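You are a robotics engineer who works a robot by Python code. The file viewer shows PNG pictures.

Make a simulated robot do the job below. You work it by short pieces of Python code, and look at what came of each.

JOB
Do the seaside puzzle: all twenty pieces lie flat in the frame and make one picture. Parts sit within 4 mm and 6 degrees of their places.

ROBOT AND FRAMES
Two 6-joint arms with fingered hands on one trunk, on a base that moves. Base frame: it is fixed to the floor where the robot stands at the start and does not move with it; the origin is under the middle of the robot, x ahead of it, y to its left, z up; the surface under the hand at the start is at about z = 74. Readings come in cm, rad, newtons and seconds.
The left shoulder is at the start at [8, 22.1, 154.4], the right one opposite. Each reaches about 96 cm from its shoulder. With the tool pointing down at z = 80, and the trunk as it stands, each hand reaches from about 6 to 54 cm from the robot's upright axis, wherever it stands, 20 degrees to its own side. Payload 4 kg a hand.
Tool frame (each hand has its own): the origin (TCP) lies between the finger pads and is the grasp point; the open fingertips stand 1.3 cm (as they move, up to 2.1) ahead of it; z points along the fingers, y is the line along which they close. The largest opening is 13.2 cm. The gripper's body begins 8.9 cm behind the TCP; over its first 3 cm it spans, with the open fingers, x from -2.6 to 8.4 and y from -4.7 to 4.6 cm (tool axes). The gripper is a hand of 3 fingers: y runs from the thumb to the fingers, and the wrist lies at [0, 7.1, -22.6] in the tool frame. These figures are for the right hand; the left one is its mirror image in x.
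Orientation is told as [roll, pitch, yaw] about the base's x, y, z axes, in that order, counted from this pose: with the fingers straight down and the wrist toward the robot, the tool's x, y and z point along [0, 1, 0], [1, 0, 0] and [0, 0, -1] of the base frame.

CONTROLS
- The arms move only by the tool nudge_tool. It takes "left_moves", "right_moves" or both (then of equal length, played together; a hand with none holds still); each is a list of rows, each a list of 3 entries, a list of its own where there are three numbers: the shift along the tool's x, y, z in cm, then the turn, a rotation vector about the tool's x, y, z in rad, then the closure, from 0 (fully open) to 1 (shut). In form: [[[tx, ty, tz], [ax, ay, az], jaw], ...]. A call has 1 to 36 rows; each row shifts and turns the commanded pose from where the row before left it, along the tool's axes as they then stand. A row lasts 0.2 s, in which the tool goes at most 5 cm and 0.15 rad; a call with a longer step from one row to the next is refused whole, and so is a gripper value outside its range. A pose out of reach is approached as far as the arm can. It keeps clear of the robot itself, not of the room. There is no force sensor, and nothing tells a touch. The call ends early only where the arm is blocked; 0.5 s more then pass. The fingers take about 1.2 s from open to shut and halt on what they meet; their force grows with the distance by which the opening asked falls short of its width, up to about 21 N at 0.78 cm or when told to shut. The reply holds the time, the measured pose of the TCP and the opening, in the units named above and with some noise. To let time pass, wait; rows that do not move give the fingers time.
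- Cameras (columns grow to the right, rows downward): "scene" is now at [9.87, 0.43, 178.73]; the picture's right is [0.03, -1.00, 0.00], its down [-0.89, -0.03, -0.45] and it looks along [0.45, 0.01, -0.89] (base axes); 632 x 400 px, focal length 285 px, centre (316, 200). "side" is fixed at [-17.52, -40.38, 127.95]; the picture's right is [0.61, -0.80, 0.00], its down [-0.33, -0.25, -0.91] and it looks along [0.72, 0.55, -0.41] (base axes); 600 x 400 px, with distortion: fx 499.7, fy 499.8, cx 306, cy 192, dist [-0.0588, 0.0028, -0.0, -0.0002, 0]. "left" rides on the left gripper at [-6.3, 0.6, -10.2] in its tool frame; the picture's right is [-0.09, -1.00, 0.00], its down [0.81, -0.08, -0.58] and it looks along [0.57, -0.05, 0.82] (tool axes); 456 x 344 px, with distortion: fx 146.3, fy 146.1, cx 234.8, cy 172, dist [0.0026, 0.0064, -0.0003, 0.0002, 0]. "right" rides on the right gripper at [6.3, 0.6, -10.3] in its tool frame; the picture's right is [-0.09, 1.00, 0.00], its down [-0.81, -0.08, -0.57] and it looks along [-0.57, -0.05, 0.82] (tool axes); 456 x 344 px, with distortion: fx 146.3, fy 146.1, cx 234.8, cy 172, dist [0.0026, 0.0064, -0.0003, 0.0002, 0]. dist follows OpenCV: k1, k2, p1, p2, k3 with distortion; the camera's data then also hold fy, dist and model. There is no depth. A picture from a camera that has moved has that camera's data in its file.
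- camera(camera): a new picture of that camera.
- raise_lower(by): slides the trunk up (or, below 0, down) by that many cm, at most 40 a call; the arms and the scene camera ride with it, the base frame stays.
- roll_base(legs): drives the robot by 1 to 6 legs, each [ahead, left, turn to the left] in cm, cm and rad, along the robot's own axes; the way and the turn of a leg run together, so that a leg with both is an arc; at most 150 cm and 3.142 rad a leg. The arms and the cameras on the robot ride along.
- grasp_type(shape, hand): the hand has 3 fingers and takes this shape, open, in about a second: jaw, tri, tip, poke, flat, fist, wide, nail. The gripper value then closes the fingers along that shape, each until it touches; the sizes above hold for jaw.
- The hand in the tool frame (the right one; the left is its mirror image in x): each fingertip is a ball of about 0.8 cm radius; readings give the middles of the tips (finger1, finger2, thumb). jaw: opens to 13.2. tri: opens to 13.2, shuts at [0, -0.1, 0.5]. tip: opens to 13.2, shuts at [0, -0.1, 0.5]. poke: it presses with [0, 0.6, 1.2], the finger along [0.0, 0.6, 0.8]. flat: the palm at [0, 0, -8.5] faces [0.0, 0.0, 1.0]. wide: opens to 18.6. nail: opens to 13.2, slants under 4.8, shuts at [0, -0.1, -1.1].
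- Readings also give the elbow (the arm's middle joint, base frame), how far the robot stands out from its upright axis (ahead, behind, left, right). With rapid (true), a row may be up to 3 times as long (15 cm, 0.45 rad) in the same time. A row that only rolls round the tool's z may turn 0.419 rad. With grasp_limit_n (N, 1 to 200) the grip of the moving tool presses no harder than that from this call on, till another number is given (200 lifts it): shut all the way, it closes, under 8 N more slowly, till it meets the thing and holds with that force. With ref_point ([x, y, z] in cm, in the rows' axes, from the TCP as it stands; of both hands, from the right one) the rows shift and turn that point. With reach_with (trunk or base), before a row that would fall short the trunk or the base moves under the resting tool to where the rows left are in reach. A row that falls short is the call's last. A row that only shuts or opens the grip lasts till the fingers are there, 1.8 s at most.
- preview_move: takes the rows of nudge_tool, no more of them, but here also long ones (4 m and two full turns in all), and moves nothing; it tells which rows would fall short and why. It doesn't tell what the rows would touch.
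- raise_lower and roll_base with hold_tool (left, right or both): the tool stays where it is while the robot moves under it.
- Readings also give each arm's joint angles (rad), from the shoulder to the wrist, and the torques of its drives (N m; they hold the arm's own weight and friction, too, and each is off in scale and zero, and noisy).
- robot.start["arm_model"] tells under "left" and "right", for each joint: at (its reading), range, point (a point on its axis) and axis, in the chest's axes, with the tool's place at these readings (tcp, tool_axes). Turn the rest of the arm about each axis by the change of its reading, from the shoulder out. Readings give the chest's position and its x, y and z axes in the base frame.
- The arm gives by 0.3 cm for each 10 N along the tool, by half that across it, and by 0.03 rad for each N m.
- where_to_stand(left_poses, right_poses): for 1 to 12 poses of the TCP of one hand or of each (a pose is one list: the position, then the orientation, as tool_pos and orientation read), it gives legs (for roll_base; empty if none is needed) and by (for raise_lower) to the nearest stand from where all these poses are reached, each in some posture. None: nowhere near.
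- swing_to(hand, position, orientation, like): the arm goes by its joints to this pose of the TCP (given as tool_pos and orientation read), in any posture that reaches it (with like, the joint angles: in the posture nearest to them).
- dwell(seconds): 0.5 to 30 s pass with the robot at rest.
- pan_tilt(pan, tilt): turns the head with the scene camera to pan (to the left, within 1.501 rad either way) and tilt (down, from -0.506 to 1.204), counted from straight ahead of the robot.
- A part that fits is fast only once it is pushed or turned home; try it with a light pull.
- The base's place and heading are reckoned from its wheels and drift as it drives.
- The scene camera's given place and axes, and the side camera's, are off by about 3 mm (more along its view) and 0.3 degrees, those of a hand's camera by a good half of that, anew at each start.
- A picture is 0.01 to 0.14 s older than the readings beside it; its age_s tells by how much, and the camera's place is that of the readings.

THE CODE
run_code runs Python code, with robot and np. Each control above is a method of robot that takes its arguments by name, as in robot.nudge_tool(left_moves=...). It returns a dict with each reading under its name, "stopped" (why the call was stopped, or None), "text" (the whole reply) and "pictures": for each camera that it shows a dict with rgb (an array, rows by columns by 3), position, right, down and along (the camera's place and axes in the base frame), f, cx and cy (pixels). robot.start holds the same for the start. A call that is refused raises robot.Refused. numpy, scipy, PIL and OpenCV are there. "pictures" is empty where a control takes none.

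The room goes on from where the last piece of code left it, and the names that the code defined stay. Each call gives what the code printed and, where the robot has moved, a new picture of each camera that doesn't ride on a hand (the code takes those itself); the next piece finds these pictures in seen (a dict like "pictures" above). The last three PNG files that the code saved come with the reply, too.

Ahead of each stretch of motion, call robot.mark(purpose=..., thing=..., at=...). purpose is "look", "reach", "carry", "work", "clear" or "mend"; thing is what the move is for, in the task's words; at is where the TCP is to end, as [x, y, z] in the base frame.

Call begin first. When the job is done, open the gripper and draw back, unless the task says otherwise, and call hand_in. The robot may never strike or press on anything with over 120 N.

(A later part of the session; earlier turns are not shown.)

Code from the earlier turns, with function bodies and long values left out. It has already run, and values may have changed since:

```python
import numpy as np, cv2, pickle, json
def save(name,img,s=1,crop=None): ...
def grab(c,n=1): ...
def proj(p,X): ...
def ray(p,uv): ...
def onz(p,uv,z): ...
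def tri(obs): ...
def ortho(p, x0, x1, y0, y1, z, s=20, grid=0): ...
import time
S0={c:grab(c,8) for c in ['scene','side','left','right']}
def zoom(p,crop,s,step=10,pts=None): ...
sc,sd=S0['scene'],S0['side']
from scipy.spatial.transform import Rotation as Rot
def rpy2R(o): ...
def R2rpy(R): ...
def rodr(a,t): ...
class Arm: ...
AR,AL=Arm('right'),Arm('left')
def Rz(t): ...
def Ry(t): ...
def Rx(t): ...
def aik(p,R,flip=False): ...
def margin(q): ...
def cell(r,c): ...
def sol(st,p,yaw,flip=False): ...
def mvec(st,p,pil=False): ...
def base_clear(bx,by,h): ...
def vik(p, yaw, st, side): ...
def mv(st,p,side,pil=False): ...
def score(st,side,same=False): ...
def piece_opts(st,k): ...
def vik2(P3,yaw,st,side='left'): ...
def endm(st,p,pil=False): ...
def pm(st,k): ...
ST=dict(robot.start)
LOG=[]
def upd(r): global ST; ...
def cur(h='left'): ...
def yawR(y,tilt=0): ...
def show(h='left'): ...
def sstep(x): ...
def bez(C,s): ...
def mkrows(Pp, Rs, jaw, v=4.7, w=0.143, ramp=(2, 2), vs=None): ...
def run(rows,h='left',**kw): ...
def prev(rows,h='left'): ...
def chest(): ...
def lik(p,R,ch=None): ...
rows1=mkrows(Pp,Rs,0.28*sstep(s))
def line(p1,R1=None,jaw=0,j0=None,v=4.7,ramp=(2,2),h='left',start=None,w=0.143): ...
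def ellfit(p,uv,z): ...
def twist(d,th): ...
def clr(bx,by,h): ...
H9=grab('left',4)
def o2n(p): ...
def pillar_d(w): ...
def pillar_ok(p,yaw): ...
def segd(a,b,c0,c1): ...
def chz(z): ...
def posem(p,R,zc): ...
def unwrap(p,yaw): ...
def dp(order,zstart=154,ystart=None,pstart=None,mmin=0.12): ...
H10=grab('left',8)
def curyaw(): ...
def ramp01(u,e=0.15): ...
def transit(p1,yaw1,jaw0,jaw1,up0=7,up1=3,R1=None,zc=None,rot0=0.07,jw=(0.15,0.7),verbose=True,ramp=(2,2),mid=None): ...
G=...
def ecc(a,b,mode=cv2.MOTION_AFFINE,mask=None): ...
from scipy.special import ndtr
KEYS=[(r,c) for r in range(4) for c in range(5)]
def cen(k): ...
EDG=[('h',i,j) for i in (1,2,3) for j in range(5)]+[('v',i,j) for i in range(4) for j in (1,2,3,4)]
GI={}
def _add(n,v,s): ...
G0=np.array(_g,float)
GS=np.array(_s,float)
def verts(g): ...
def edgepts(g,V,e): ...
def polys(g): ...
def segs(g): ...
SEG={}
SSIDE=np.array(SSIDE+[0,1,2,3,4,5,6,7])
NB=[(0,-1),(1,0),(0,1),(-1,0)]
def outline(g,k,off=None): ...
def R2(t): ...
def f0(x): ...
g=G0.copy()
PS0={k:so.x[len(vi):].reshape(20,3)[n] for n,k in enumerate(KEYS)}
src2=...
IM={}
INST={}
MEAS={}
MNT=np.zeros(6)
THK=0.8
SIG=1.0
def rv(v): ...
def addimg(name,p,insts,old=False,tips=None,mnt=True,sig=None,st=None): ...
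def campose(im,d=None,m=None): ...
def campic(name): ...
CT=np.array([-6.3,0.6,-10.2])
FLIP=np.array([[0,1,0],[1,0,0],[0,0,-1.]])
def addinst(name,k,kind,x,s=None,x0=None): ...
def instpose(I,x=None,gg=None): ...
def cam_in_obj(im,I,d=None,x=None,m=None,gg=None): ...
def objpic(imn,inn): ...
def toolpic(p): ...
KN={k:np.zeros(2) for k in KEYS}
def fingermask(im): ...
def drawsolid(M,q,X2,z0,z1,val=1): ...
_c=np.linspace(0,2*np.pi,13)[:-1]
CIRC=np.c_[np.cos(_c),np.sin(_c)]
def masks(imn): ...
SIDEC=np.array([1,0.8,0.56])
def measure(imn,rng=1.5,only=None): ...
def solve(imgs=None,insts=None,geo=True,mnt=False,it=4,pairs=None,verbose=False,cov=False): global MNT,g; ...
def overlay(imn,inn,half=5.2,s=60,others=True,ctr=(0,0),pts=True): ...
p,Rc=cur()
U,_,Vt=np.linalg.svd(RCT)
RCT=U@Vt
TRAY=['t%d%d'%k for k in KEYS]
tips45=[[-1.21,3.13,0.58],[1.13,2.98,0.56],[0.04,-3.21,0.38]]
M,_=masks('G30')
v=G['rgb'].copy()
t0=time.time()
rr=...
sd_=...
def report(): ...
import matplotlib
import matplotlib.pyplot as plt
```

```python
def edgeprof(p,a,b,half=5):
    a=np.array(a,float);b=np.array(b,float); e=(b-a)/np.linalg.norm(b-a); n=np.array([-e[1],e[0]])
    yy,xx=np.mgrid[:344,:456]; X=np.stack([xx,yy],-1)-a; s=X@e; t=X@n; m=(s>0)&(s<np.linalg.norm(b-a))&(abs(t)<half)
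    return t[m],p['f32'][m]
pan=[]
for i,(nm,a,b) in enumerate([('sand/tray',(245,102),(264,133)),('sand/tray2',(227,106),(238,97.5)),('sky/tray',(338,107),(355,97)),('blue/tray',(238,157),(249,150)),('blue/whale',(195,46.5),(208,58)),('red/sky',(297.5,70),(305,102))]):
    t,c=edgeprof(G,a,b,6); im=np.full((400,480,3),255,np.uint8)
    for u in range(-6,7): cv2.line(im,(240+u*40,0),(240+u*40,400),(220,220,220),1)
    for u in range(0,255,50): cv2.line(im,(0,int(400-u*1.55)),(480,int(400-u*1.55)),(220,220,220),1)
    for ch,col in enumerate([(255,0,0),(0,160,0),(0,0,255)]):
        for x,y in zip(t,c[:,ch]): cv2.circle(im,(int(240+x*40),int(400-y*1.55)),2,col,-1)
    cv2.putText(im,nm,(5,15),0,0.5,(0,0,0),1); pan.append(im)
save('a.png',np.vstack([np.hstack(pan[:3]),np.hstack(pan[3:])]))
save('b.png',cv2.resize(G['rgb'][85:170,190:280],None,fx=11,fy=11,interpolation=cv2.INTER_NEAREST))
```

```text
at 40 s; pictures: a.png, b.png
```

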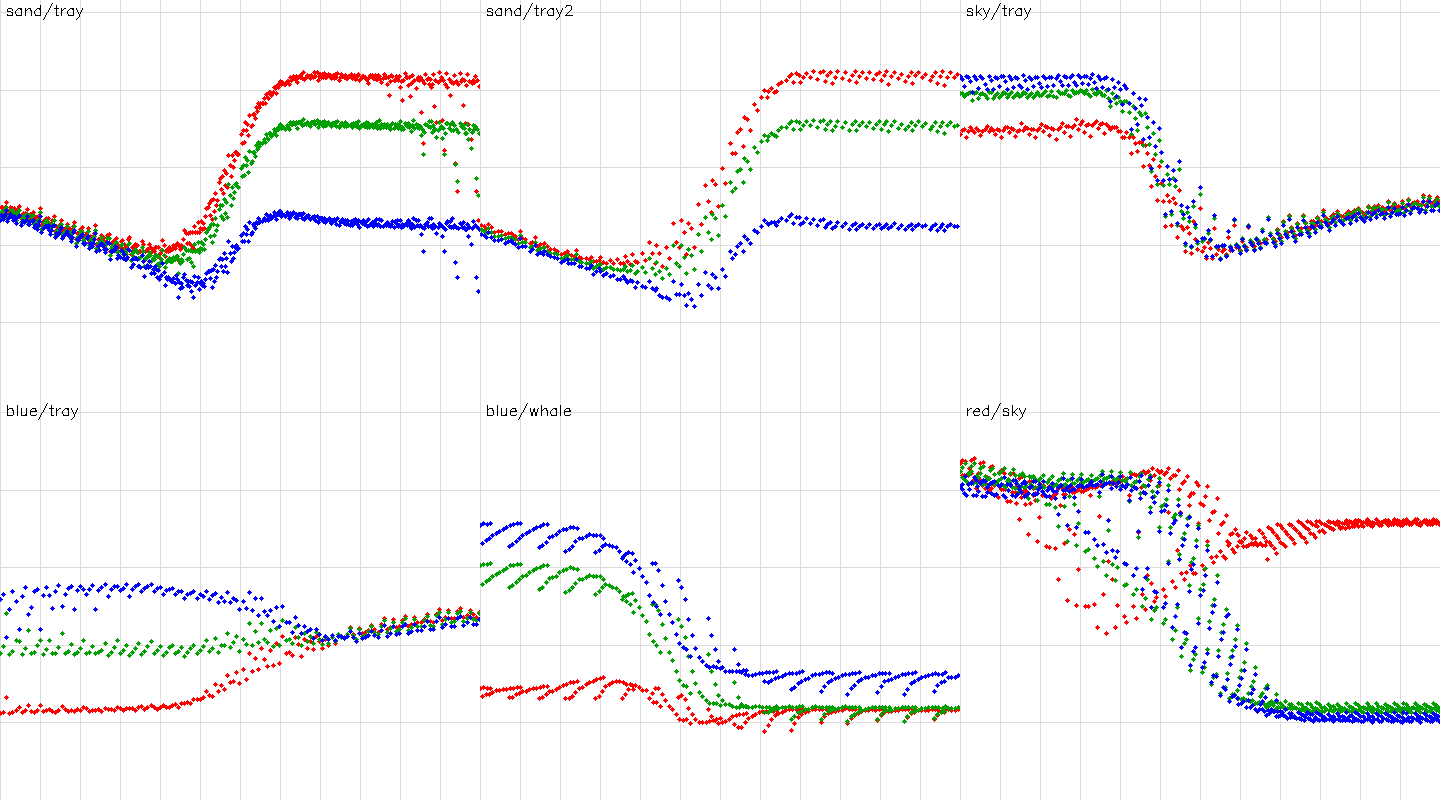

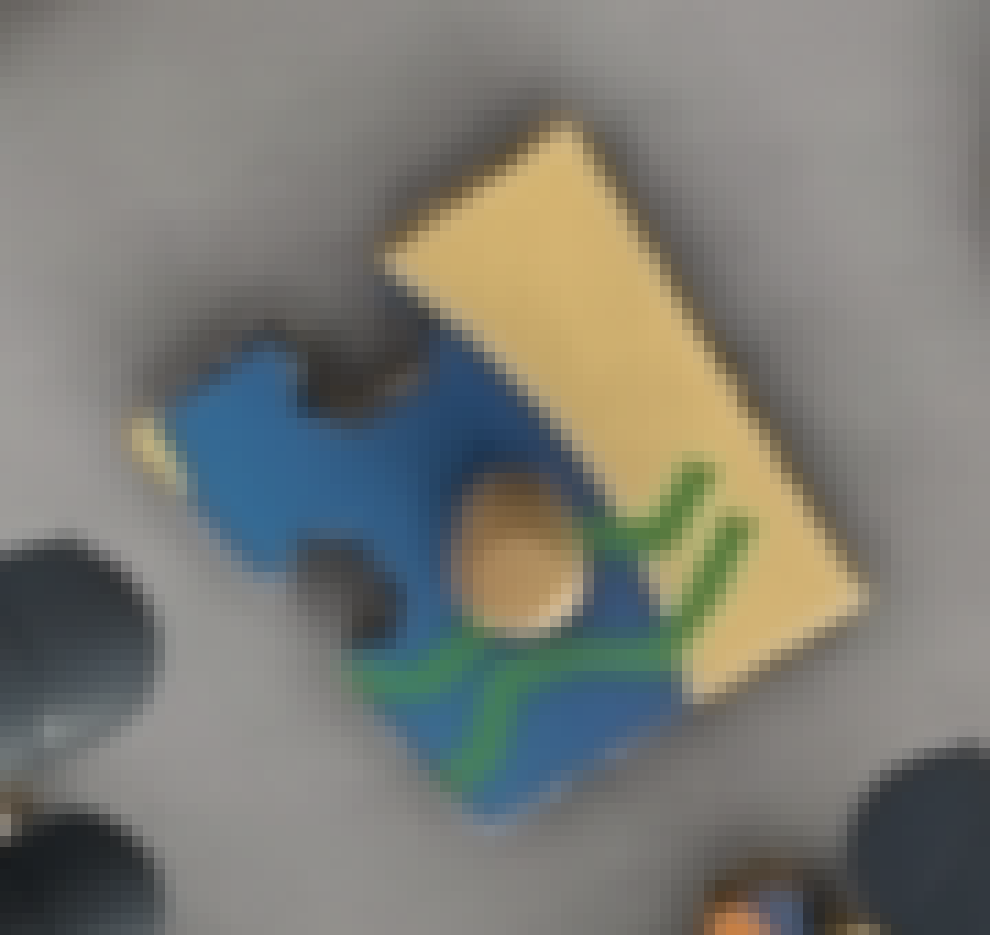

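```python
s2=open('vis.py').read()
old=s2[s2.index("                a1=ndtr((tau[None]"):s2.index("                j=E.argmin()")]
new='''                T=len(tau); wt=np.exp(-0.5*((tau[None]-t0s[:,None]*0.5)/2.6)**2); D=np.zeros((len(t0s),T,3,8)); dt=tau[None]-t0s[:,None]
                for ch in range(3):
                    s_=sg if ch==0 else SIGC; a1=ndtr(dt/s_); a2=ndtr((dt-ws)/s_)
                    D[:,:,ch,ch]=1-a1; D[:,:,ch,3+ch]=a2; D[:,:,ch,6]=(a1-a2)*SIDEY[ch]
                    if ch==0: D[:,:,0,7]=a2*(dt-ws)
                D=(D*wt[...,None,None]).reshape(len(t0s),-1,8); y=((pr@YC.T)[None]*wt[...,None]).reshape(len(t0s),-1)
                lam=np.array([1e-5]*3+[1e-3]+[0.3 if I['kind']=='tray' else 1e-3]*2+[0.03,1.5]); mu=np.array([120,0,0,110,0,0,95,4.])
                N=D.transpose(0,2,1)@D+np.diag(lam); b=(D.transpose(0,2,1)@y[...,None])[...,0]+lam*mu
                co=np.linalg.solve(N,b[...,None])[...,0]; E=(((D@co[...,None])[...,0]-y)**2).sum(1)+(lam*(co-mu)**2).sum(1)
'''
s2=s2.replace(old,new)
s2=s2.replace("SIDEC=np.array([1,0.8,0.56])","SIDEC=np.array([1,0.8,0.56]); YC=np.array([[.299,.587,.114],[-.169,-.331,.5],[.5,-.419,-.081]])*np.array([[1],[.9],[.9]]); SIDEY=YC@SIDEC; SIGC=1.2")
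s2=s2.replace("SIG=1.0","SIG=0.72").replace("IM={}; INST={}; MEAS={}; MNT=np.zeros(6); ","")
s2=s2.replace("CT=np.array([-6.3,0.6,-10.2]); RCT=None","CT=np.array([-6.3,0.6,-10.2])").replace("KN={k:np.zeros(2) for k in KEYS}\n","")
s2=s2.replace("spx=np.sqrt((E[j]*0.35+120)/max(cv,1e-6)","spx=np.sqrt((E[j]*0.35+50)/max(cv,1e-6)")
s2=s2.replace("out.append((n,si,dz!=0,*(u0+t*ne),spx/kk,kk,t,ws))","f1=np.tanh((co[j,0]-co[j,3])/60); f2=min(ws,1.5)/1.5; f3=(co[j,2]-co[j,1])/60\n                out.append((n,si,dz!=0,*(u0+t*ne),spx/kk,kk,t,ws,[0]*6+[1,f1] if k=='F' else [1,f1,f2,f3,f1*f2,f3*f2,0,0]))")
s2=s2.replace("ws=np.array([out[i][8] for i in ix]))","ws=np.array([out[i][8] for i in ix]),ft=np.array([out[i][9] for i in ix])/np.array([out[i][6] for i in ix])[:,None])")
s2=s2.replace("+isp*g[2]/2; m['r']=r","+isp*g[2]/2-m['ft']@g[-8:]; m['r']=r")
s2=s2.replace("Jg[2]+=0.5*isp;","Jg[2]+=0.5*isp; Jg[-8:]-=m['ft'].T;")
s2=s2.replace("[.12,.12,.18,.003,.003,.003]","[.12,.12,.18,.005,.005,.003]")
open('vis.py','w').write(s2); exec(s2)
s1=open('geo.py').read().replace("G0=np.array(_g,float)","for i in range(8): _add('be%d'%i,0,0.3)\nG0=np.array(_g,float)")
s1=s1.replace("[0.66,0.48,0.3,0.77,0.72,0.44,1.2]): _add(n,v,0.2 if n!='h3' else 0.05)","[0.68,0.49,0.3,0.76,0.72,0.44,1.2]): _add(n,v,0.006 if n in('h1','h2','h3','w0') else 0.02)")
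open('geo.py','w').write(s1); gold=g.copy(); exec(s1)
g=np.r_[gold,np.zeros(8)]; g[2:10]=G0[2:10]
for a in IM: IM[a]['sig']=0.72 if a!='R0' else 0.5
for rng in (1.5,1.2,1.2,1.2):
    n=[measure(a,rng) for a in IM]; sd_=solve(geo=True,mnt=True,verbose=True,cov=True)
report(); print({n:round(float(sd_['g'][i]),3) for n,i in GI.items() if isinstance(n,str)})
for a in IM: print(a,IM[a]['d'].round(3),np.round(np.median(np.abs(np.concatenate([m['r'] for k,m in MEAS.items() if k[0]==a]))),3))
print('s',np.round([g[GI[('s',e)]] for e in EDG],2))
save('a.png',np.vstack([np.hstack([overlay('G30','t30'),overlay('G30','t11')]),np.hstack([overlay('G30','t21'),overlay('G30','t20')])]))
```

```text
n 1180 median |z| 0.39 last step 0.0038
n 1198 median |z| 0.41 last step 0.0034
n 1198 median |z| 0.40 last step 0.0017
n 1196 median |z| 0.41 last step 0.0014
{'W': 30.774, 'H': 23.092, 'gap': 0.144, 'w0': 0.681, 'w1': 0.493, 'h1': 0.301, 'w2': 0.759, 'h2': 0.721, 'w3': 0.452, 'h3': 1.199, 'FW': 30.6, 'FH': 23.1, 'rim': 2.2, 'hr': 0.8, 'zt': 75.228, 'zf': 75.7, 'zp': 0.0, 'be0': 0.038, 'be1': 0.256, 'be2': 0.14, 'be3': 0.016, 'be4': -0.169, 'be5': -0.072, 'be6': 0.0, 'be7': 0.0}
mount [-0.0239  0.0481 -0.1344 -0.0053 -0.001   0.0006]
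{'W': 0.114, 'H': 0.089, 'gap': 0.02, 'w0': 0.006, 'w1': 0.013, 'h1': 0.006, 'w2': 0.014, 'h2': 0.006, 'w3': 0.017, 'h3': 0.006, 'FW': 1.0, 'FH': 1.0, 'rim': 0.5, 'hr': 0.3, 'zt': 0.154, 'zf': 0.5, 'zp': 0.5, 'be0': 0.06, 'be1': 0.055, 'be2': 0.127, 'be3': 0.041, 'be4': 0.138, 'be5': 0.086, 'be6': 0.3, 'be7': 0.3}
H9 [-0.007 -0.021 -0.016 -0.002  0.     0.001] 0.026
H10 [ 0.008  0.001  0.019 -0.001  0.001 -0.001] 0.021
G30 [-0.002  0.023  0.016  0.001 -0.001 -0.001] 0.013
R0 [ 0.001 -0.139 -0.35  -0.001  0.001  0.008] 0.02
s [1.09 1.03 1.03 1.04 0.97 0.94 1.09 0.98 1.12 1.09 0.97 0.92 1.02 1.04
 0.95 0.92 1.   1.09 0.93 1.12 0.95 0.97 1.05 1.12 0.96 0.98 0.91 1.08
 1.   1.03 0.95]
at 40 s; pictures: a.png
```

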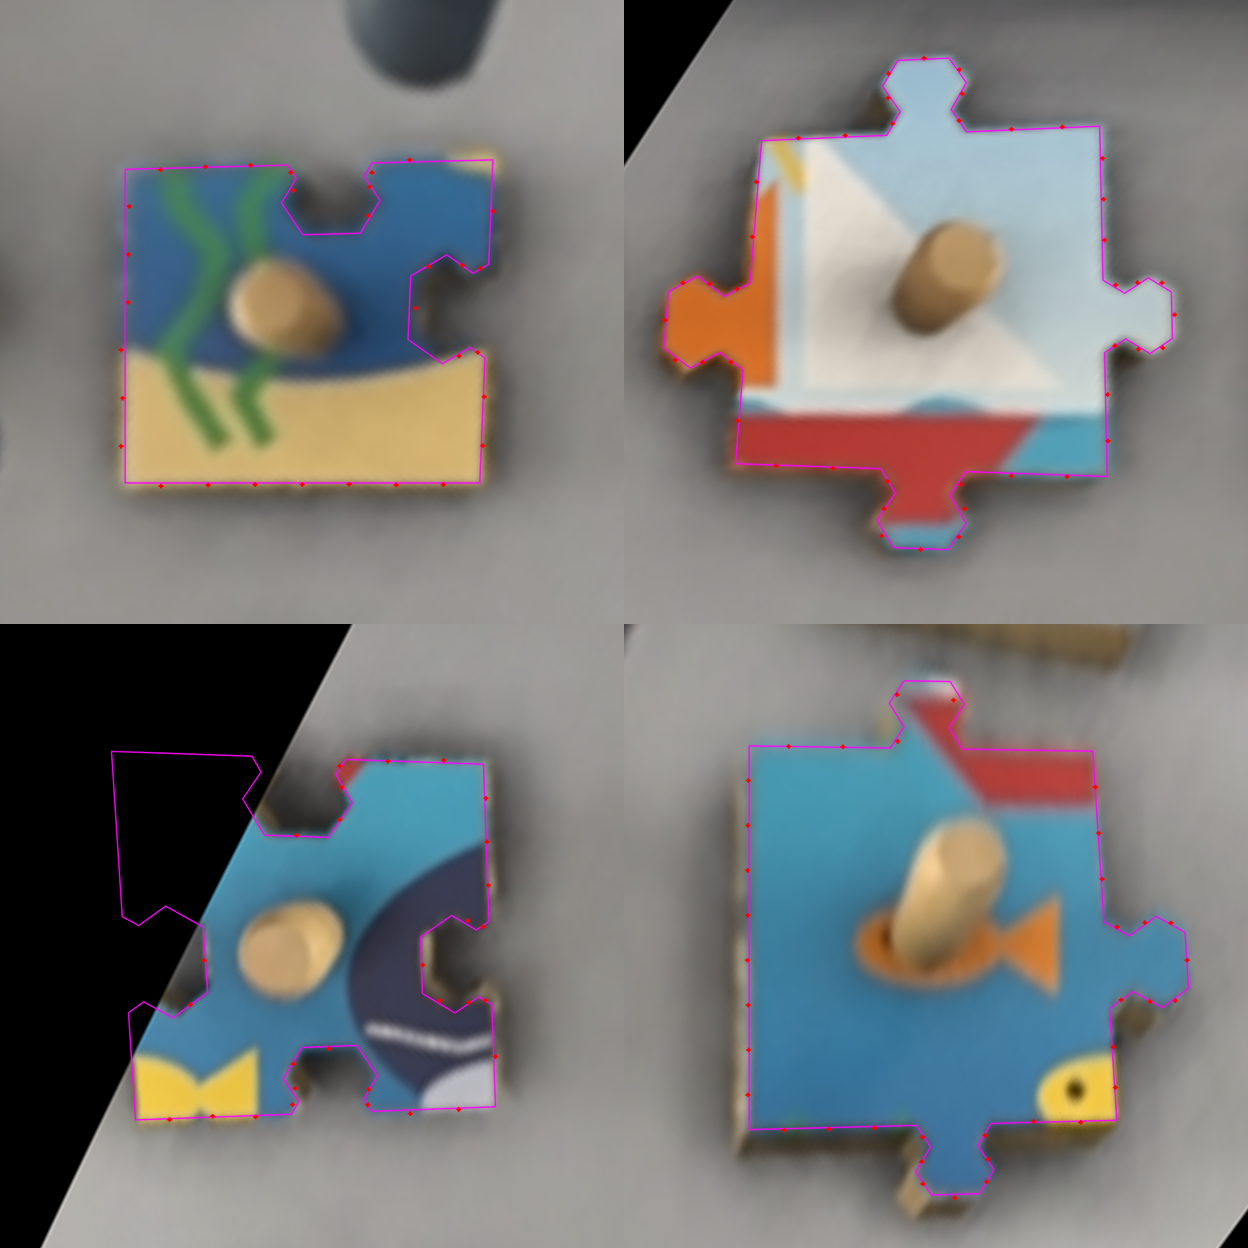

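```python
def centroid(X):
    Y=np.roll(X,-1,0); c=X[:,0]*Y[:,1]-Y[:,0]*X[:,1]; return ((X+Y)*c[:,None]).sum(0)/(3*c.sum())
V=verts(g)
for n,top in (('t30',(265,300)),('t11',(338,258)),('t21',(275,334)),('t20',(348,234))):
    k=INST[n]['k']; r_,c_=k; C=objpic('G30',n)['position']; T=np.array([5.2-top[1]/60,5.2-top[0]/60])
    print(n,'corner mean',(V[r_:r_+2,c_:c_+2].mean((0,1))-cen(k)).round(2),'centroid',centroid(outline(g,k)).round(2),[(h,(T+(C[:2]-T)*h/C[2]).round(2).tolist()) for h in (1.6,1.9,2.2)])
save('a.png',zoom(sd,(380,265,450,345),12,10))
save('b.png',zoom(G,(0,60,150,190),8,10))
```

```text
t30 corner mean [-0.2  0.1] centroid [-0.31  0.27] [(1.6, [-0.17, 0.23]), (1.9, [-0.24, 0.12]), (2.2, [-0.31, 0.02])]
t11 corner mean [0.17 0.17] centroid [0.09 0.19] [(1.6, [0.2, 0.16]), (1.9, [0.07, 0.27]), (2.2, [-0.06, 0.39])]
t21 corner mean [0.01 0.09] centroid [0.04 0.11] [(1.6, [-0.04, 0.16]), (1.9, [0.03, 0.07]), (2.2, [0.09, -0.01])]
t20 corner mean [-0.01  0.15] centroid [-0.07  0.01] [(1.6, [-0.03, 0.08]), (1.9, [-0.28, 0.21]), (2.2, [-0.53, 0.34])]
at 40 s; pictures: a.png, b.png
```

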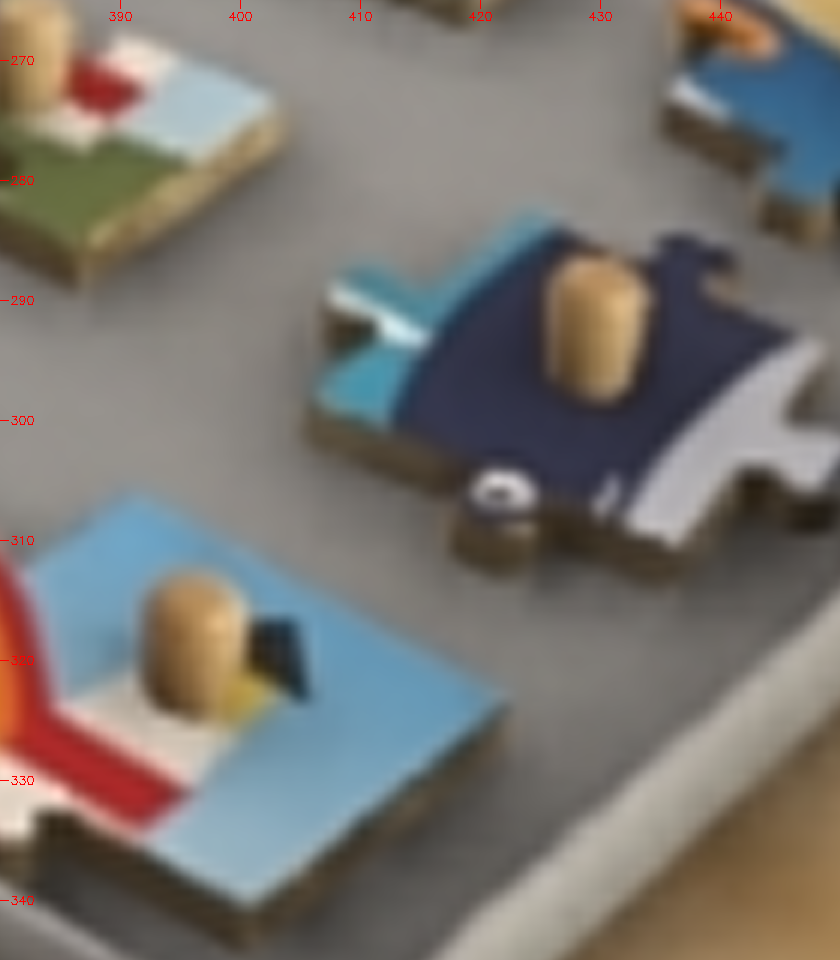

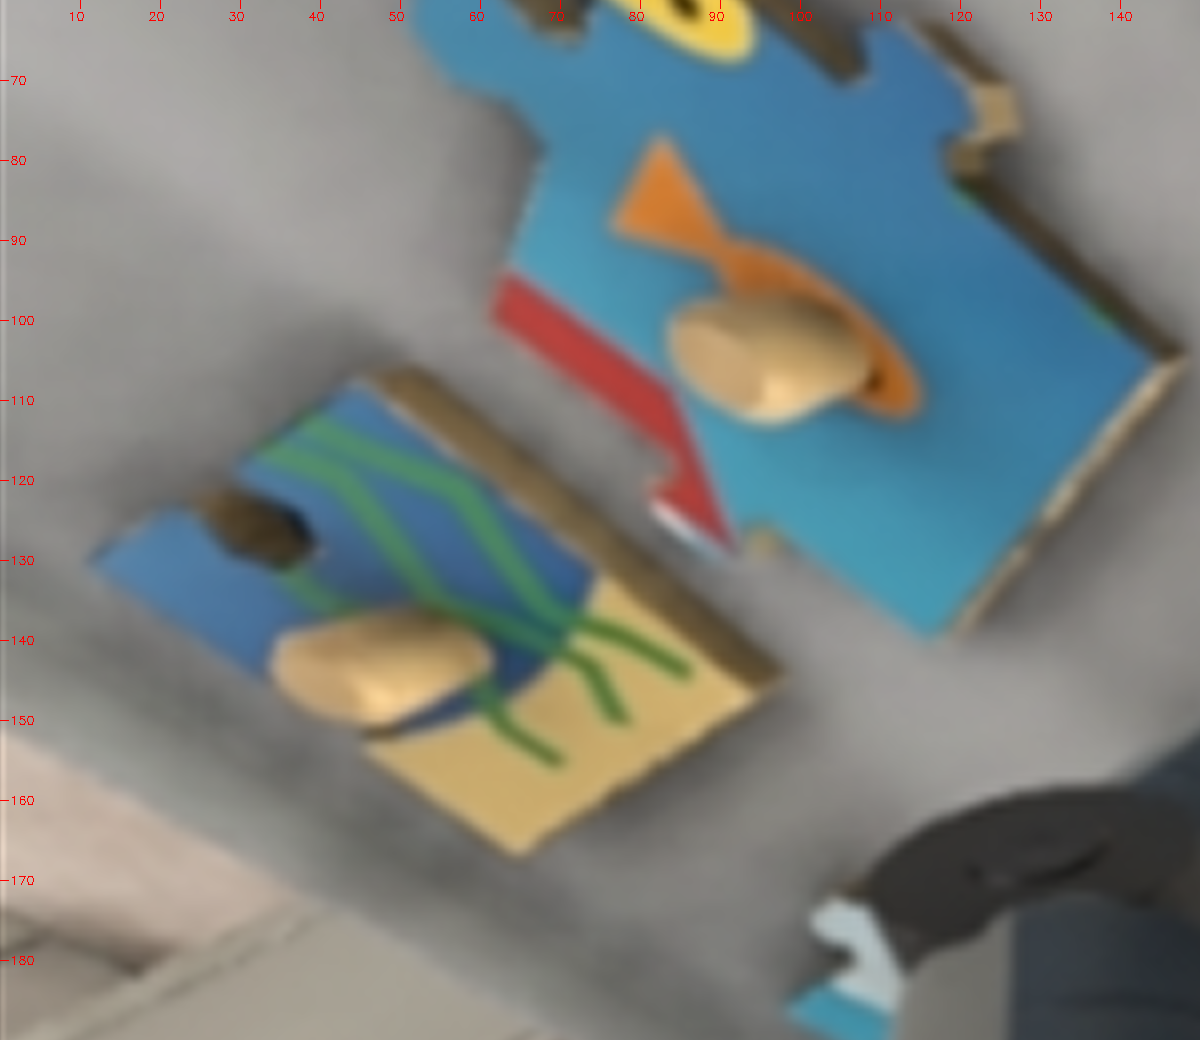

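```python
def setKN():
    V=verts(g)
    for r_,c_ in KEYS: KN[(r_,c_)]=V[r_:r_+2,c_:c_+2].mean((0,1))-cen((r_,c_))
setKN()
def tipview(p,tips,crop,s=5):
    im=zoom(p,crop,s,0); q=toolpic(p)
    for t in tips:
        t=np.array(t); d=t-q['position']; D=np.linalg.norm(d); d/=D; a=np.cross(d,[0,1,0]); a/=np.linalg.norm(a); b=np.cross(d,a); w=np.linspace(0,2*np.pi,40)[:,None]
        uv=proj(q,t-d*0.64/D+0.797*(np.cos(w)*a+np.sin(w)*b)); cv2.polylines(im,[np.round((uv-crop[:2])*s*16).astype(np.int32)],True,(255,0,255),1,cv2.LINE_AA,4)
    return im
cr=(120,110,350,200)
save('a.png',np.vstack([tipview(S0['left'],[[-1.2,7.4,0.5],[1.2,7.4,0.5],[0,-7.5,0.4]],cr,6),tipview(G,[[-1.2,3.52,0.56],[1.2,3.52,0.56],[0,-3.65,0.4]],cr,6)]))
print(ST['left_fingertips'])
```

```text
[[-1.24, 3.46, 0.52], [1.18, 3.46, 0.49], [-0.05, -3.65, 0.5]]
at 40 s; pictures: a.png
```

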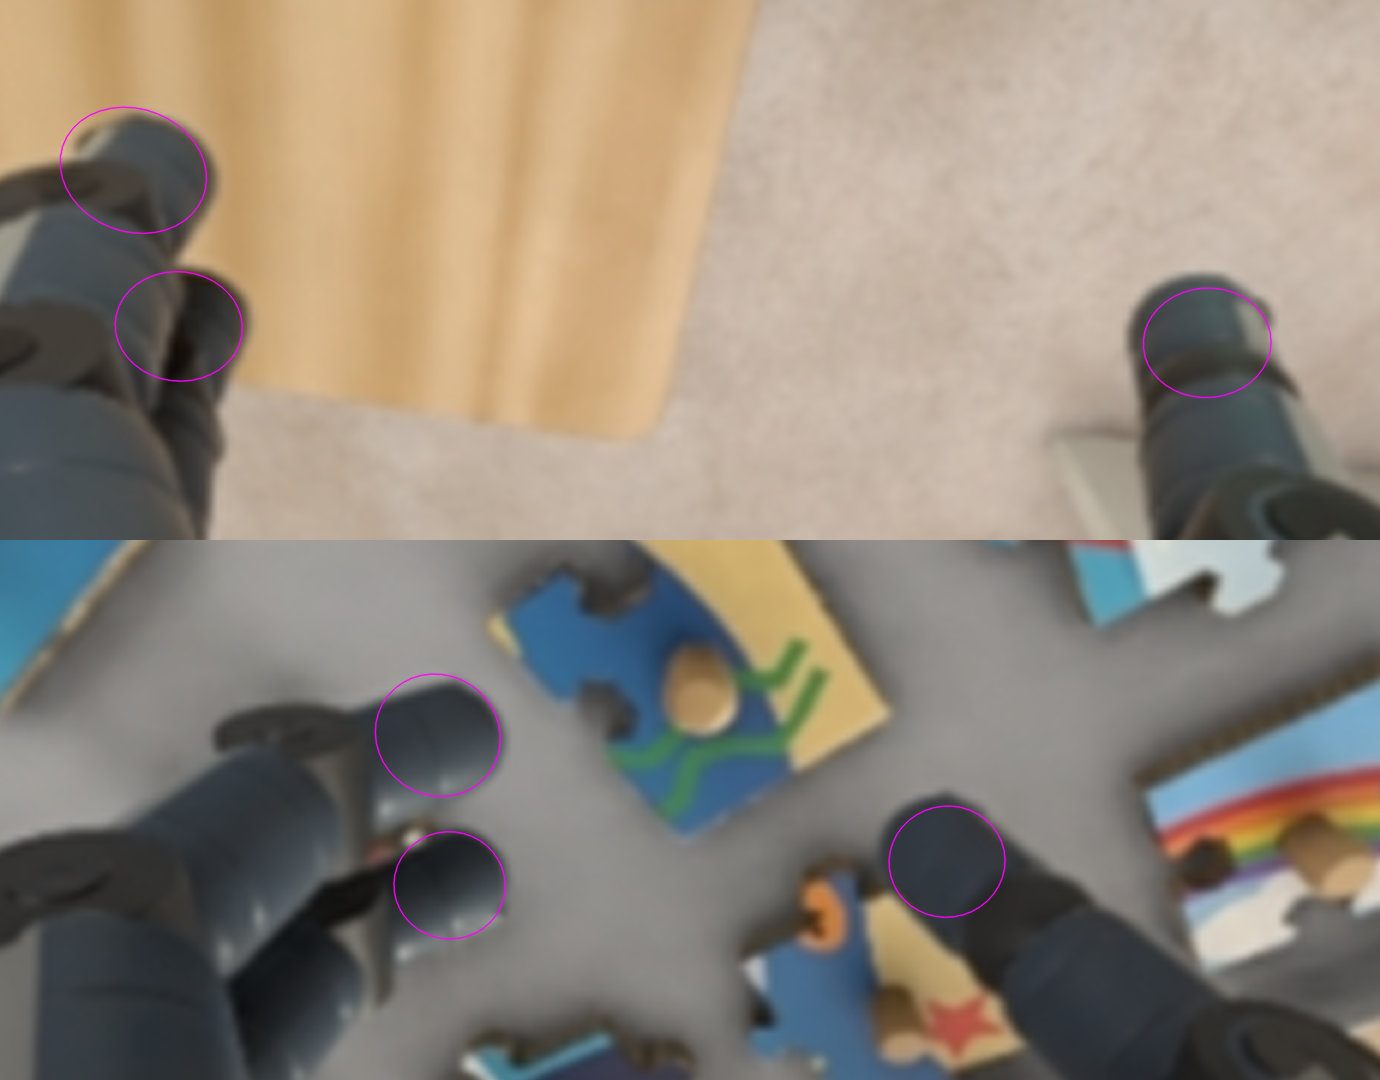

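```python
def toolpose(imn):
    Rc,pc=campose(IM[imn]); Rt=Rc@(RCT@rv(MNT[3:])).T; return pc-Rt@(CT+RCT@MNT[:3]),Rt
def knob_world(inn):
    I=INST[inn]; Ro,to=instpose(I); return to+Ro@np.r_[KN[I['k']],0]
pt,Rt=toolpose('G30'); kw=knob_world('t30'); print(pt,R2rpy(Rt),kw,Rt.T@(kw-pt))
r=upd(robot.grasp_type(shape='tri',hand='left')); show(); print(ST['left_fingertips'])
KG=np.array([0,0.1,1.62])
R1=yawR(R2rpy(Rt)[2]); p1=kw-R1@KG
rows=line(p1+[0,0,2.2],R1,0.72,0.3,v=0.9,ramp=(1,1),start=(pt,Rt)); print(len(rows))
r=run(rows); show(); print(ST['left_fingertips'])
Gb=grab('left',6); save('a.png',zoom(Gb,(100,20,380,240),5,50))
```

```text
[61.05025517 -7.17412615 82.12545497] [6.08473242e-03 2.10804370e-03 2.35842504e+00] [61.18673944 -7.22919213 75.22812523] [-0.0992379  -0.1210344   6.89712406]
t 40.7 left [61.23, -7.3, 82.05] [0.008, 0.0, 2.361] open 13.22 q [0.339, 0.284, 0.0, 1.436, -0.188, -1.044, -2.84] chest [8.61, 43.51, 138.25]
[[-1.14, 7.24, 0.66], [1.16, 7.18, 0.54], [0.0, -7.37, 0.51]]
5
t 42.3 left [61.58, -7.45, 78.75] [-0.004, -0.007, 2.36] open 4.26 q [0.339, 0.3, 0.0, 1.323, -0.208, -0.956, -2.82] chest [8.61, 43.51, 138.25]
[[-1.17, 2.89, 0.43], [1.22, 3.03, 0.48], [-0.01, -2.92, 0.42]]
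at 42 s; pictures: scene, side, a.png
```

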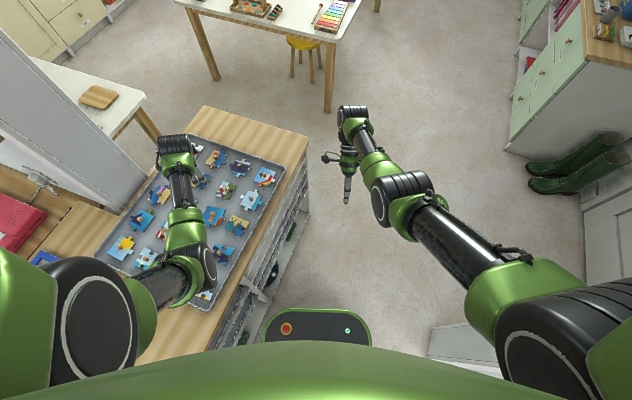

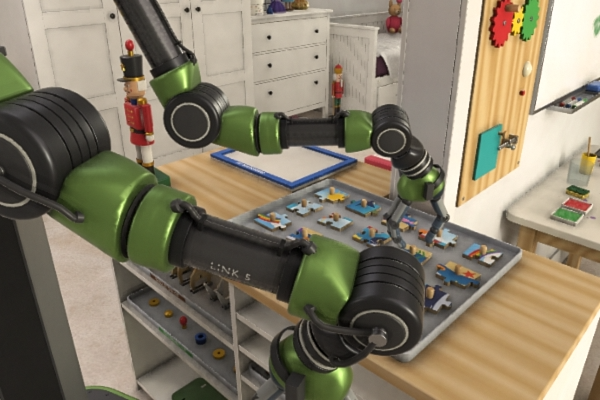

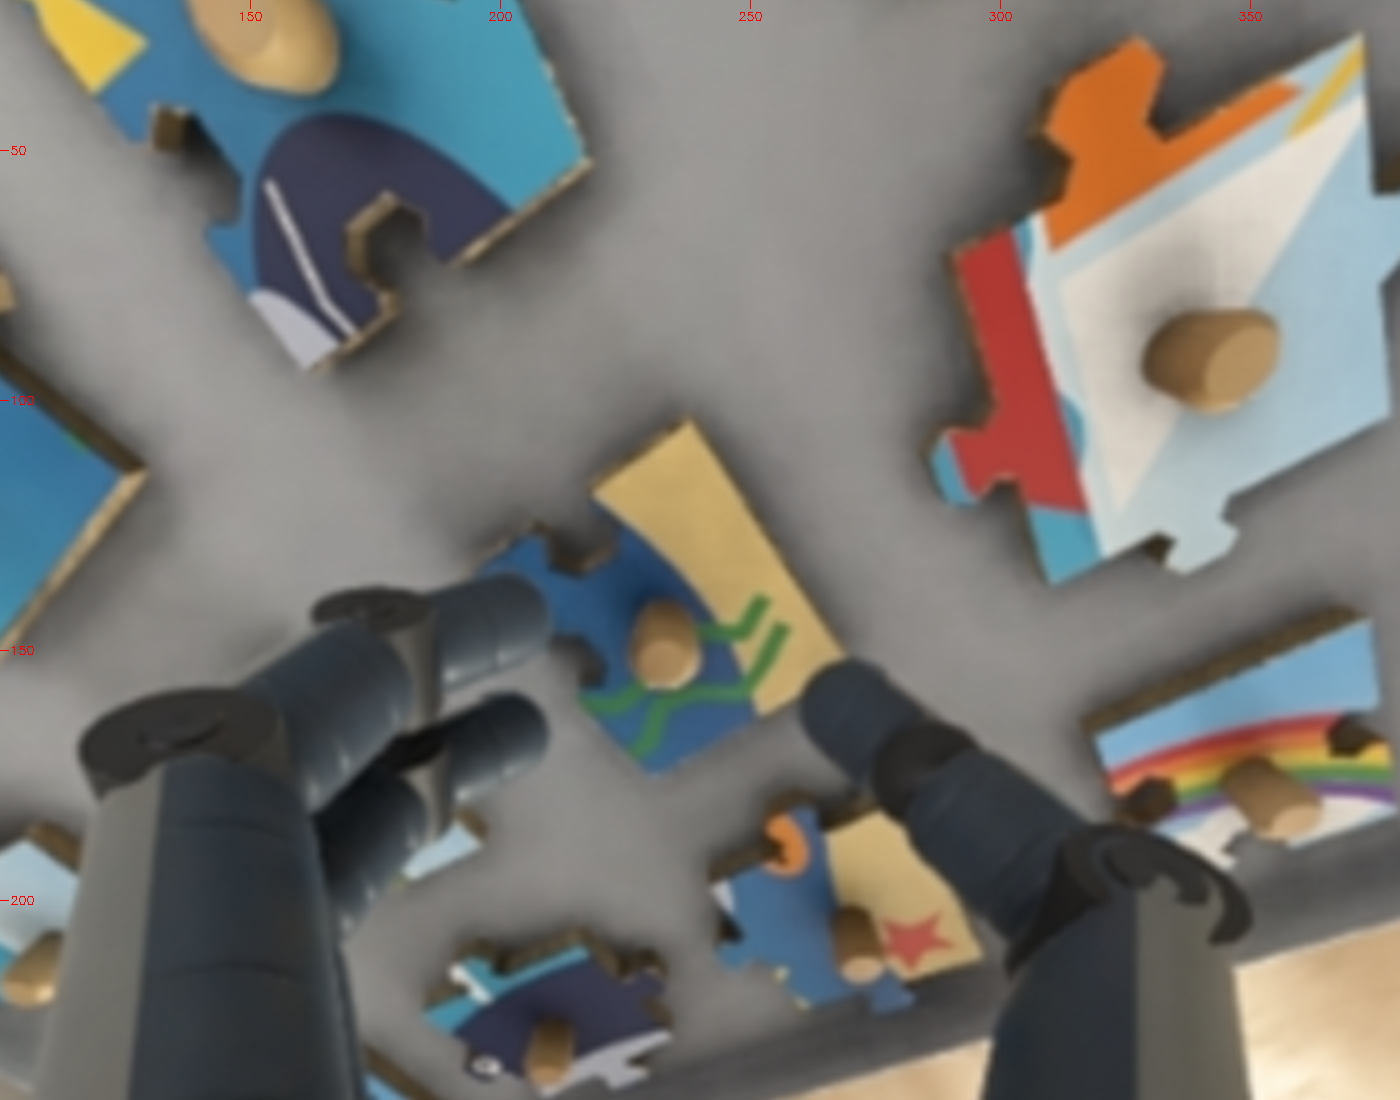

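```python
def snap(name,insts,n=6,rngs=(3,1.5,1.2),free=(),quiet=False,p=None):
    p=grab('left',n) if p is None else p
    addimg(name,p,insts,tips=ST['left_fingertips'],st=dict(ST))
    for rng in rngs:
        measure(name,rng); solve(imgs=[name],insts=list(free),geo=False,pairs=[k for k in MEAS if k[0]==name],it=3)
    pt,Rt=toolpose(name); rr=np.concatenate([m['r'] for k,m in MEAS.items() if k[0]==name])
    if not quiet: print(name,'n',len(rr),'med r %.3f'%np.median(np.abs(rr)),'d',IM[name]['d'].round(3),'tool',pt.round(2),R2rpy(Rt).round(4))
    return pt,Rt
pt,Rt=snap('G30b',TRAY,p=Gb); print(Gb['position'])
for a in ['G30b']: measure(a,1.2)
solve(geo=True,mnt=True,verbose=True); report(); setKN()
pt,Rt=toolpose('G30b'); kw=knob_world('t30'); print(pt,R2rpy(Rt),'knob in tool',Rt.T@(kw-pt))
def fkw(st):
    q=np.array(st['left_joint angles']); x,R,_,_=AL.fk(q); U,_,Vt=np.linalg.svd(np.array(st['chest axes']).T); cR=U@Vt
    return np.array(st['chest position'])+cR@x,cR@R
for l in LOG[-4:]: a,b=fkw(l); print(a.round(2),R2rpy(b).round(4),l['left_tool_pos'],l['left_orientation'])
```

```text
G30b n 225 med r 0.014 d [-0.013  0.052 -0.015  0.002 -0.001 -0.   ] tool [61.48 -7.29 78.95] [-0.0055 -0.0046  2.358 ]
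[65.51 -2.53 89.2 ]
n 1421 median |z| 0.40 last step 0.0015
{'W': 30.79, 'H': 23.094, 'gap': 0.147, 'w0': 0.681, 'w1': 0.491, 'h1': 0.301, 'w2': 0.762, 'h2': 0.722, 'w3': 0.456, 'h3': 1.198, 'FW': 30.6, 'FH': 23.1, 'rim': 2.2, 'hr': 0.8, 'zt': 75.23, 'zf': 75.7, 'zp': 0.0, 'be0': 0.033, 'be1': 0.261, 'be2': 0.177, 'be3': 0.02, 'be4': -0.188, 'be5': -0.077, 'be6': 0.0, 'be7': 0.0}
mount [-0.0374  0.0558 -0.1228 -0.0047 -0.001   0.0006]
[61.48608953 -7.31340109 78.95621005] [-0.00509926 -0.00445002  2.35806155] knob in tool [0.18934152 0.25183303 3.72608663]
[58.03 12.02 99.52] [-6.0000e-04  1.3000e-03  2.8556e+00] [58.21, 11.52, 99.32] [-0.004, 0.0, 2.854]
[60.84 -6.83 82.13] [7.6000e-03 1.8000e-03 2.3604e+00] [61.03, -7.15, 81.82] [0.007, 0.002, 2.359]
[60.95 -6.76 82.13] [6.3000e-03 1.8000e-03 2.3608e+00] [61.23, -7.3, 82.05] [0.008, 0.0, 2.361]
[61.31 -6.96 79.  ] [-0.0045 -0.003   2.361 ] [61.58, -7.45, 78.75] [-0.004, -0.007, 2.36]
at 42 s; pictures: none, as the robot has not moved
```

```python
def applyrows(p,R,rows):
    p=p.copy();R=R.copy()
    for t,a,j in rows: p=p+R@np.array(t); R=R@rv(a)
    return p,R
def qcmd(q0,rows):
    x,R,_,_=AL.fk(q0); x,R=applyrows(x,R,rows); return AL.ik(x,R,q0,lim=False)[0]
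q0=np.array(LOG[-2]['left_joint angles']); q1=np.array(LOG[-1]['left_joint angles']); qc=qcmd(q0,rows)
print('cmd dq',(qc-q0).round(4)); print('act dq',(q1-q0).round(4)); print('err   ',(q1-qc).round(4))
print('previous move dq',(np.array(LOG[-3]['left_joint angles'])-LOG[-4]['left_joint angles']).round(3))
q0=np.array(robot.start['left_joint angles']); q1=np.array(LOG[0]['left_joint angles']); qc=qcmd(q0,rows1)
print('first move',(qc-q0).round(3),(q1-qc).round(4))
for l in LOG: print(l['t'],l['left_joint angles'],l['chest position'])
print(robot.preview_move(left_moves=[[[0,0,0],[0,0,0],0.72]])['text'])
```

```text
cmd dq [-1.000e-04  9.100e-03  0.000e+00 -1.019e-01 -1.620e-02  8.760e-02
  2.020e-02]
act dq [ 0.     0.016  0.    -0.113 -0.02   0.088  0.02 ]
err    [ 0.0001  0.0069  0.     -0.0111 -0.0038  0.0004 -0.0002]
previous move dq [-0.117  0.235  0.    -0.854  0.213  0.689 -0.147]
first move [-0.488  0.134  0.     0.405 -0.219  0.223 -1.228] [-0.0011 -0.0032  0.      0.0115 -0.0006 -0.0072 -0.0026]
4.5 [0.225, 0.695, 0.0, 1.314, -0.695, -1.763, -2.018] [0.61, 0.06, 154.39]
6.2 [0.225, 0.606, 0.0, 1.136, -0.679, -1.557, -1.85] [0.6, 0.06, 154.39]
8.7 [0.227, 0.606, 0.0, 1.136, -0.677, -1.557, -1.85] [0.64, 0.1, 154.38]
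10.2 [0.23, 0.611, 0.0, 1.196, -0.677, -1.606, -1.894] [0.84, 0.28, 154.51]
12.3 [0.229, 0.611, 0.0, 1.176, -0.679, -1.592, -1.88] [0.42, 0.1, 154.36]
15.7 [0.227, 0.663, 0.0, 1.171, -0.679, -1.623, -1.915] [0.44, 0.06, 154.36]
17.8 [0.229, 0.66, 0.0, 1.201, -0.679, -1.642, -1.932] [0.79, 0.27, 154.4]
19.9 [0.229, 0.672, 0.0, 1.246, -0.681, -1.686, -1.965] [0.8, 0.29, 154.4]
24.3 [0.712, 0.653, 0.0, 1.227, -0.513, -1.395, -2.323] [0.68, 0.5, 154.34]
25.9 [0.702, 0.675, 0.0, 1.166, -0.522, -1.367, -2.295] [0.56, 0.35, 154.57]
28.4 [0.702, 0.677, 0.0, 1.147, -0.524, -1.353, -2.288] [0.44, 0.2, 154.43]
30.9 [0.456, 0.047, 0.0, 2.293, -0.401, -1.733, -2.693] [0.46, 0.16, 154.47]
34.8 [0.456, 0.049, 0.0, 2.292, -0.401, -1.735, -2.693] [8.53, 43.3, 154.3]
37.3 [0.454, 0.049, 0.0, 2.29, -0.401, -1.733, -2.691] [8.59, 43.56, 138.25]
39.8 [0.337, 0.284, 0.0, 1.436, -0.188, -1.044, -2.838] [8.61, 43.51, 138.25]
40.7 [0.339, 0.284, 0.0, 1.436, -0.188, -1.044, -2.84] [8.61, 43.51, 138.25]
42.3 [0.339, 0.3, 0.0, 1.323, -0.208, -0.956, -2.82] [8.61, 43.51, 138.25]
every row is in reach
left fingertips at the last pose, as now bent (base frame): [[60.2, -4.4, 78.3], [58.5, -6.1, 78.3], [63.5, -9.4, 78.4]]
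at 42 s; pictures: scene, side
```

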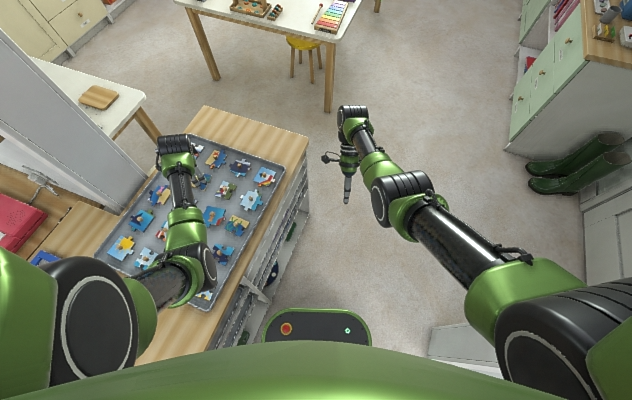

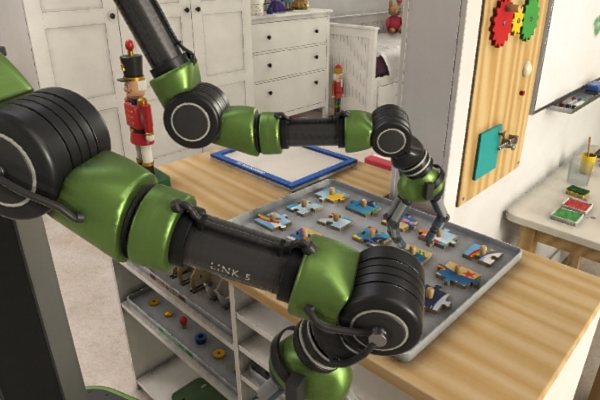

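```python
ROWLOG=[]
def run(rows,h='left',**kw):
    for i in range(0,len(rows),36):
        b=dict(ST); r=upd(robot.nudge_tool(**{h+'_moves':rows[i:i+36]},**kw)); ROWLOG.append((b,rows[i:i+36],dict(ST)))
        if r.get('stopped') or r.get('cut short'): print('!!',r['text'][-400:]); break
    return r
def jerr():
    b,rows,a=ROWLOG[-1]; q0=np.array(b['left_joint angles']); qc=qcmd(q0,rows) if len(rows)<12 else None
    if qc is not None: print('   cmd dq',(qc-q0)[AL.J].round(4),'err',(np.array(a['left_joint angles'])-qc)[AL.J].round(4),'chest dz %.2f'%(a['chest position'][2]-b['chest position'][2]))
KG=np.array([0,0.3,1.62])
R1=yawR(R2rpy(Rt)[2]); p1=kw-R1@KG
rows=line(p1,R1,0.76,0.72,v=0.8,ramp=(1,1),start=(pt,Rt)); print(len(rows),p1)
r=run(rows); show(); jerr(); print(ST['left_fingertips'])
pt,Rt=snap('G30c',TRAY); kt=Rt.T@(kw-pt); print('knob in tool',kt)
if abs(kt[2]-1.62)<0.2 and np.hypot(kt[0],kt[1]-0.3)<0.35:
    r=run([[[0,0,0],[0,0,0],1.0]],grasp_limit_n=6); show(); print(ST['left_fingertips'])
    Gd=grab('left',6); save('a.png',np.hstack([zoom(IM['G30c']['p'],(160,80,310,230),5,50),zoom(Gd,(160,80,310,230),5,50)]))
```

```text
4 [61.38824199 -7.45636526 76.85036392]
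t 43.7 left [61.43, -7.39, 76.79] [-0.002, 0.0, 2.359] open 3.39 q [0.337, 0.304, 0.0, 1.258, -0.216, -0.888, -2.801] chest [8.6, 43.52, 138.25]
   cmd dq [-0.0015  0.0044 -0.0686 -0.0086  0.068   0.0204] err [-0.0005 -0.0004  0.0036  0.0006  0.     -0.0014] chest dz 0.00
[[-1.15, 2.41, 0.46], [1.22, 2.37, 0.46], [-0.01, -2.47, 0.39]]
G30c n 194 med r 0.013 d [-0.078 -0.013  0.078  0.002 -0.001 -0.   ] tool [61.39 -7.41 76.93] [-1.0000e-04  1.8000e-03  2.3579e+00]
knob in tool [0.03610312 0.27444649 1.69792686]
t 44.9 left [61.4, -7.4, 76.83] [-0.001, 0.0, 2.359] open 1.22 q [0.337, 0.302, 0.0, 1.26, -0.216, -0.89, -2.801] chest [8.59, 43.53, 138.25]
[[-1.26, 1.28, 0.52], [1.23, 1.32, 0.58], [0.01, -1.67, 0.47]]
at 45 s; pictures: scene, side, a.png
```

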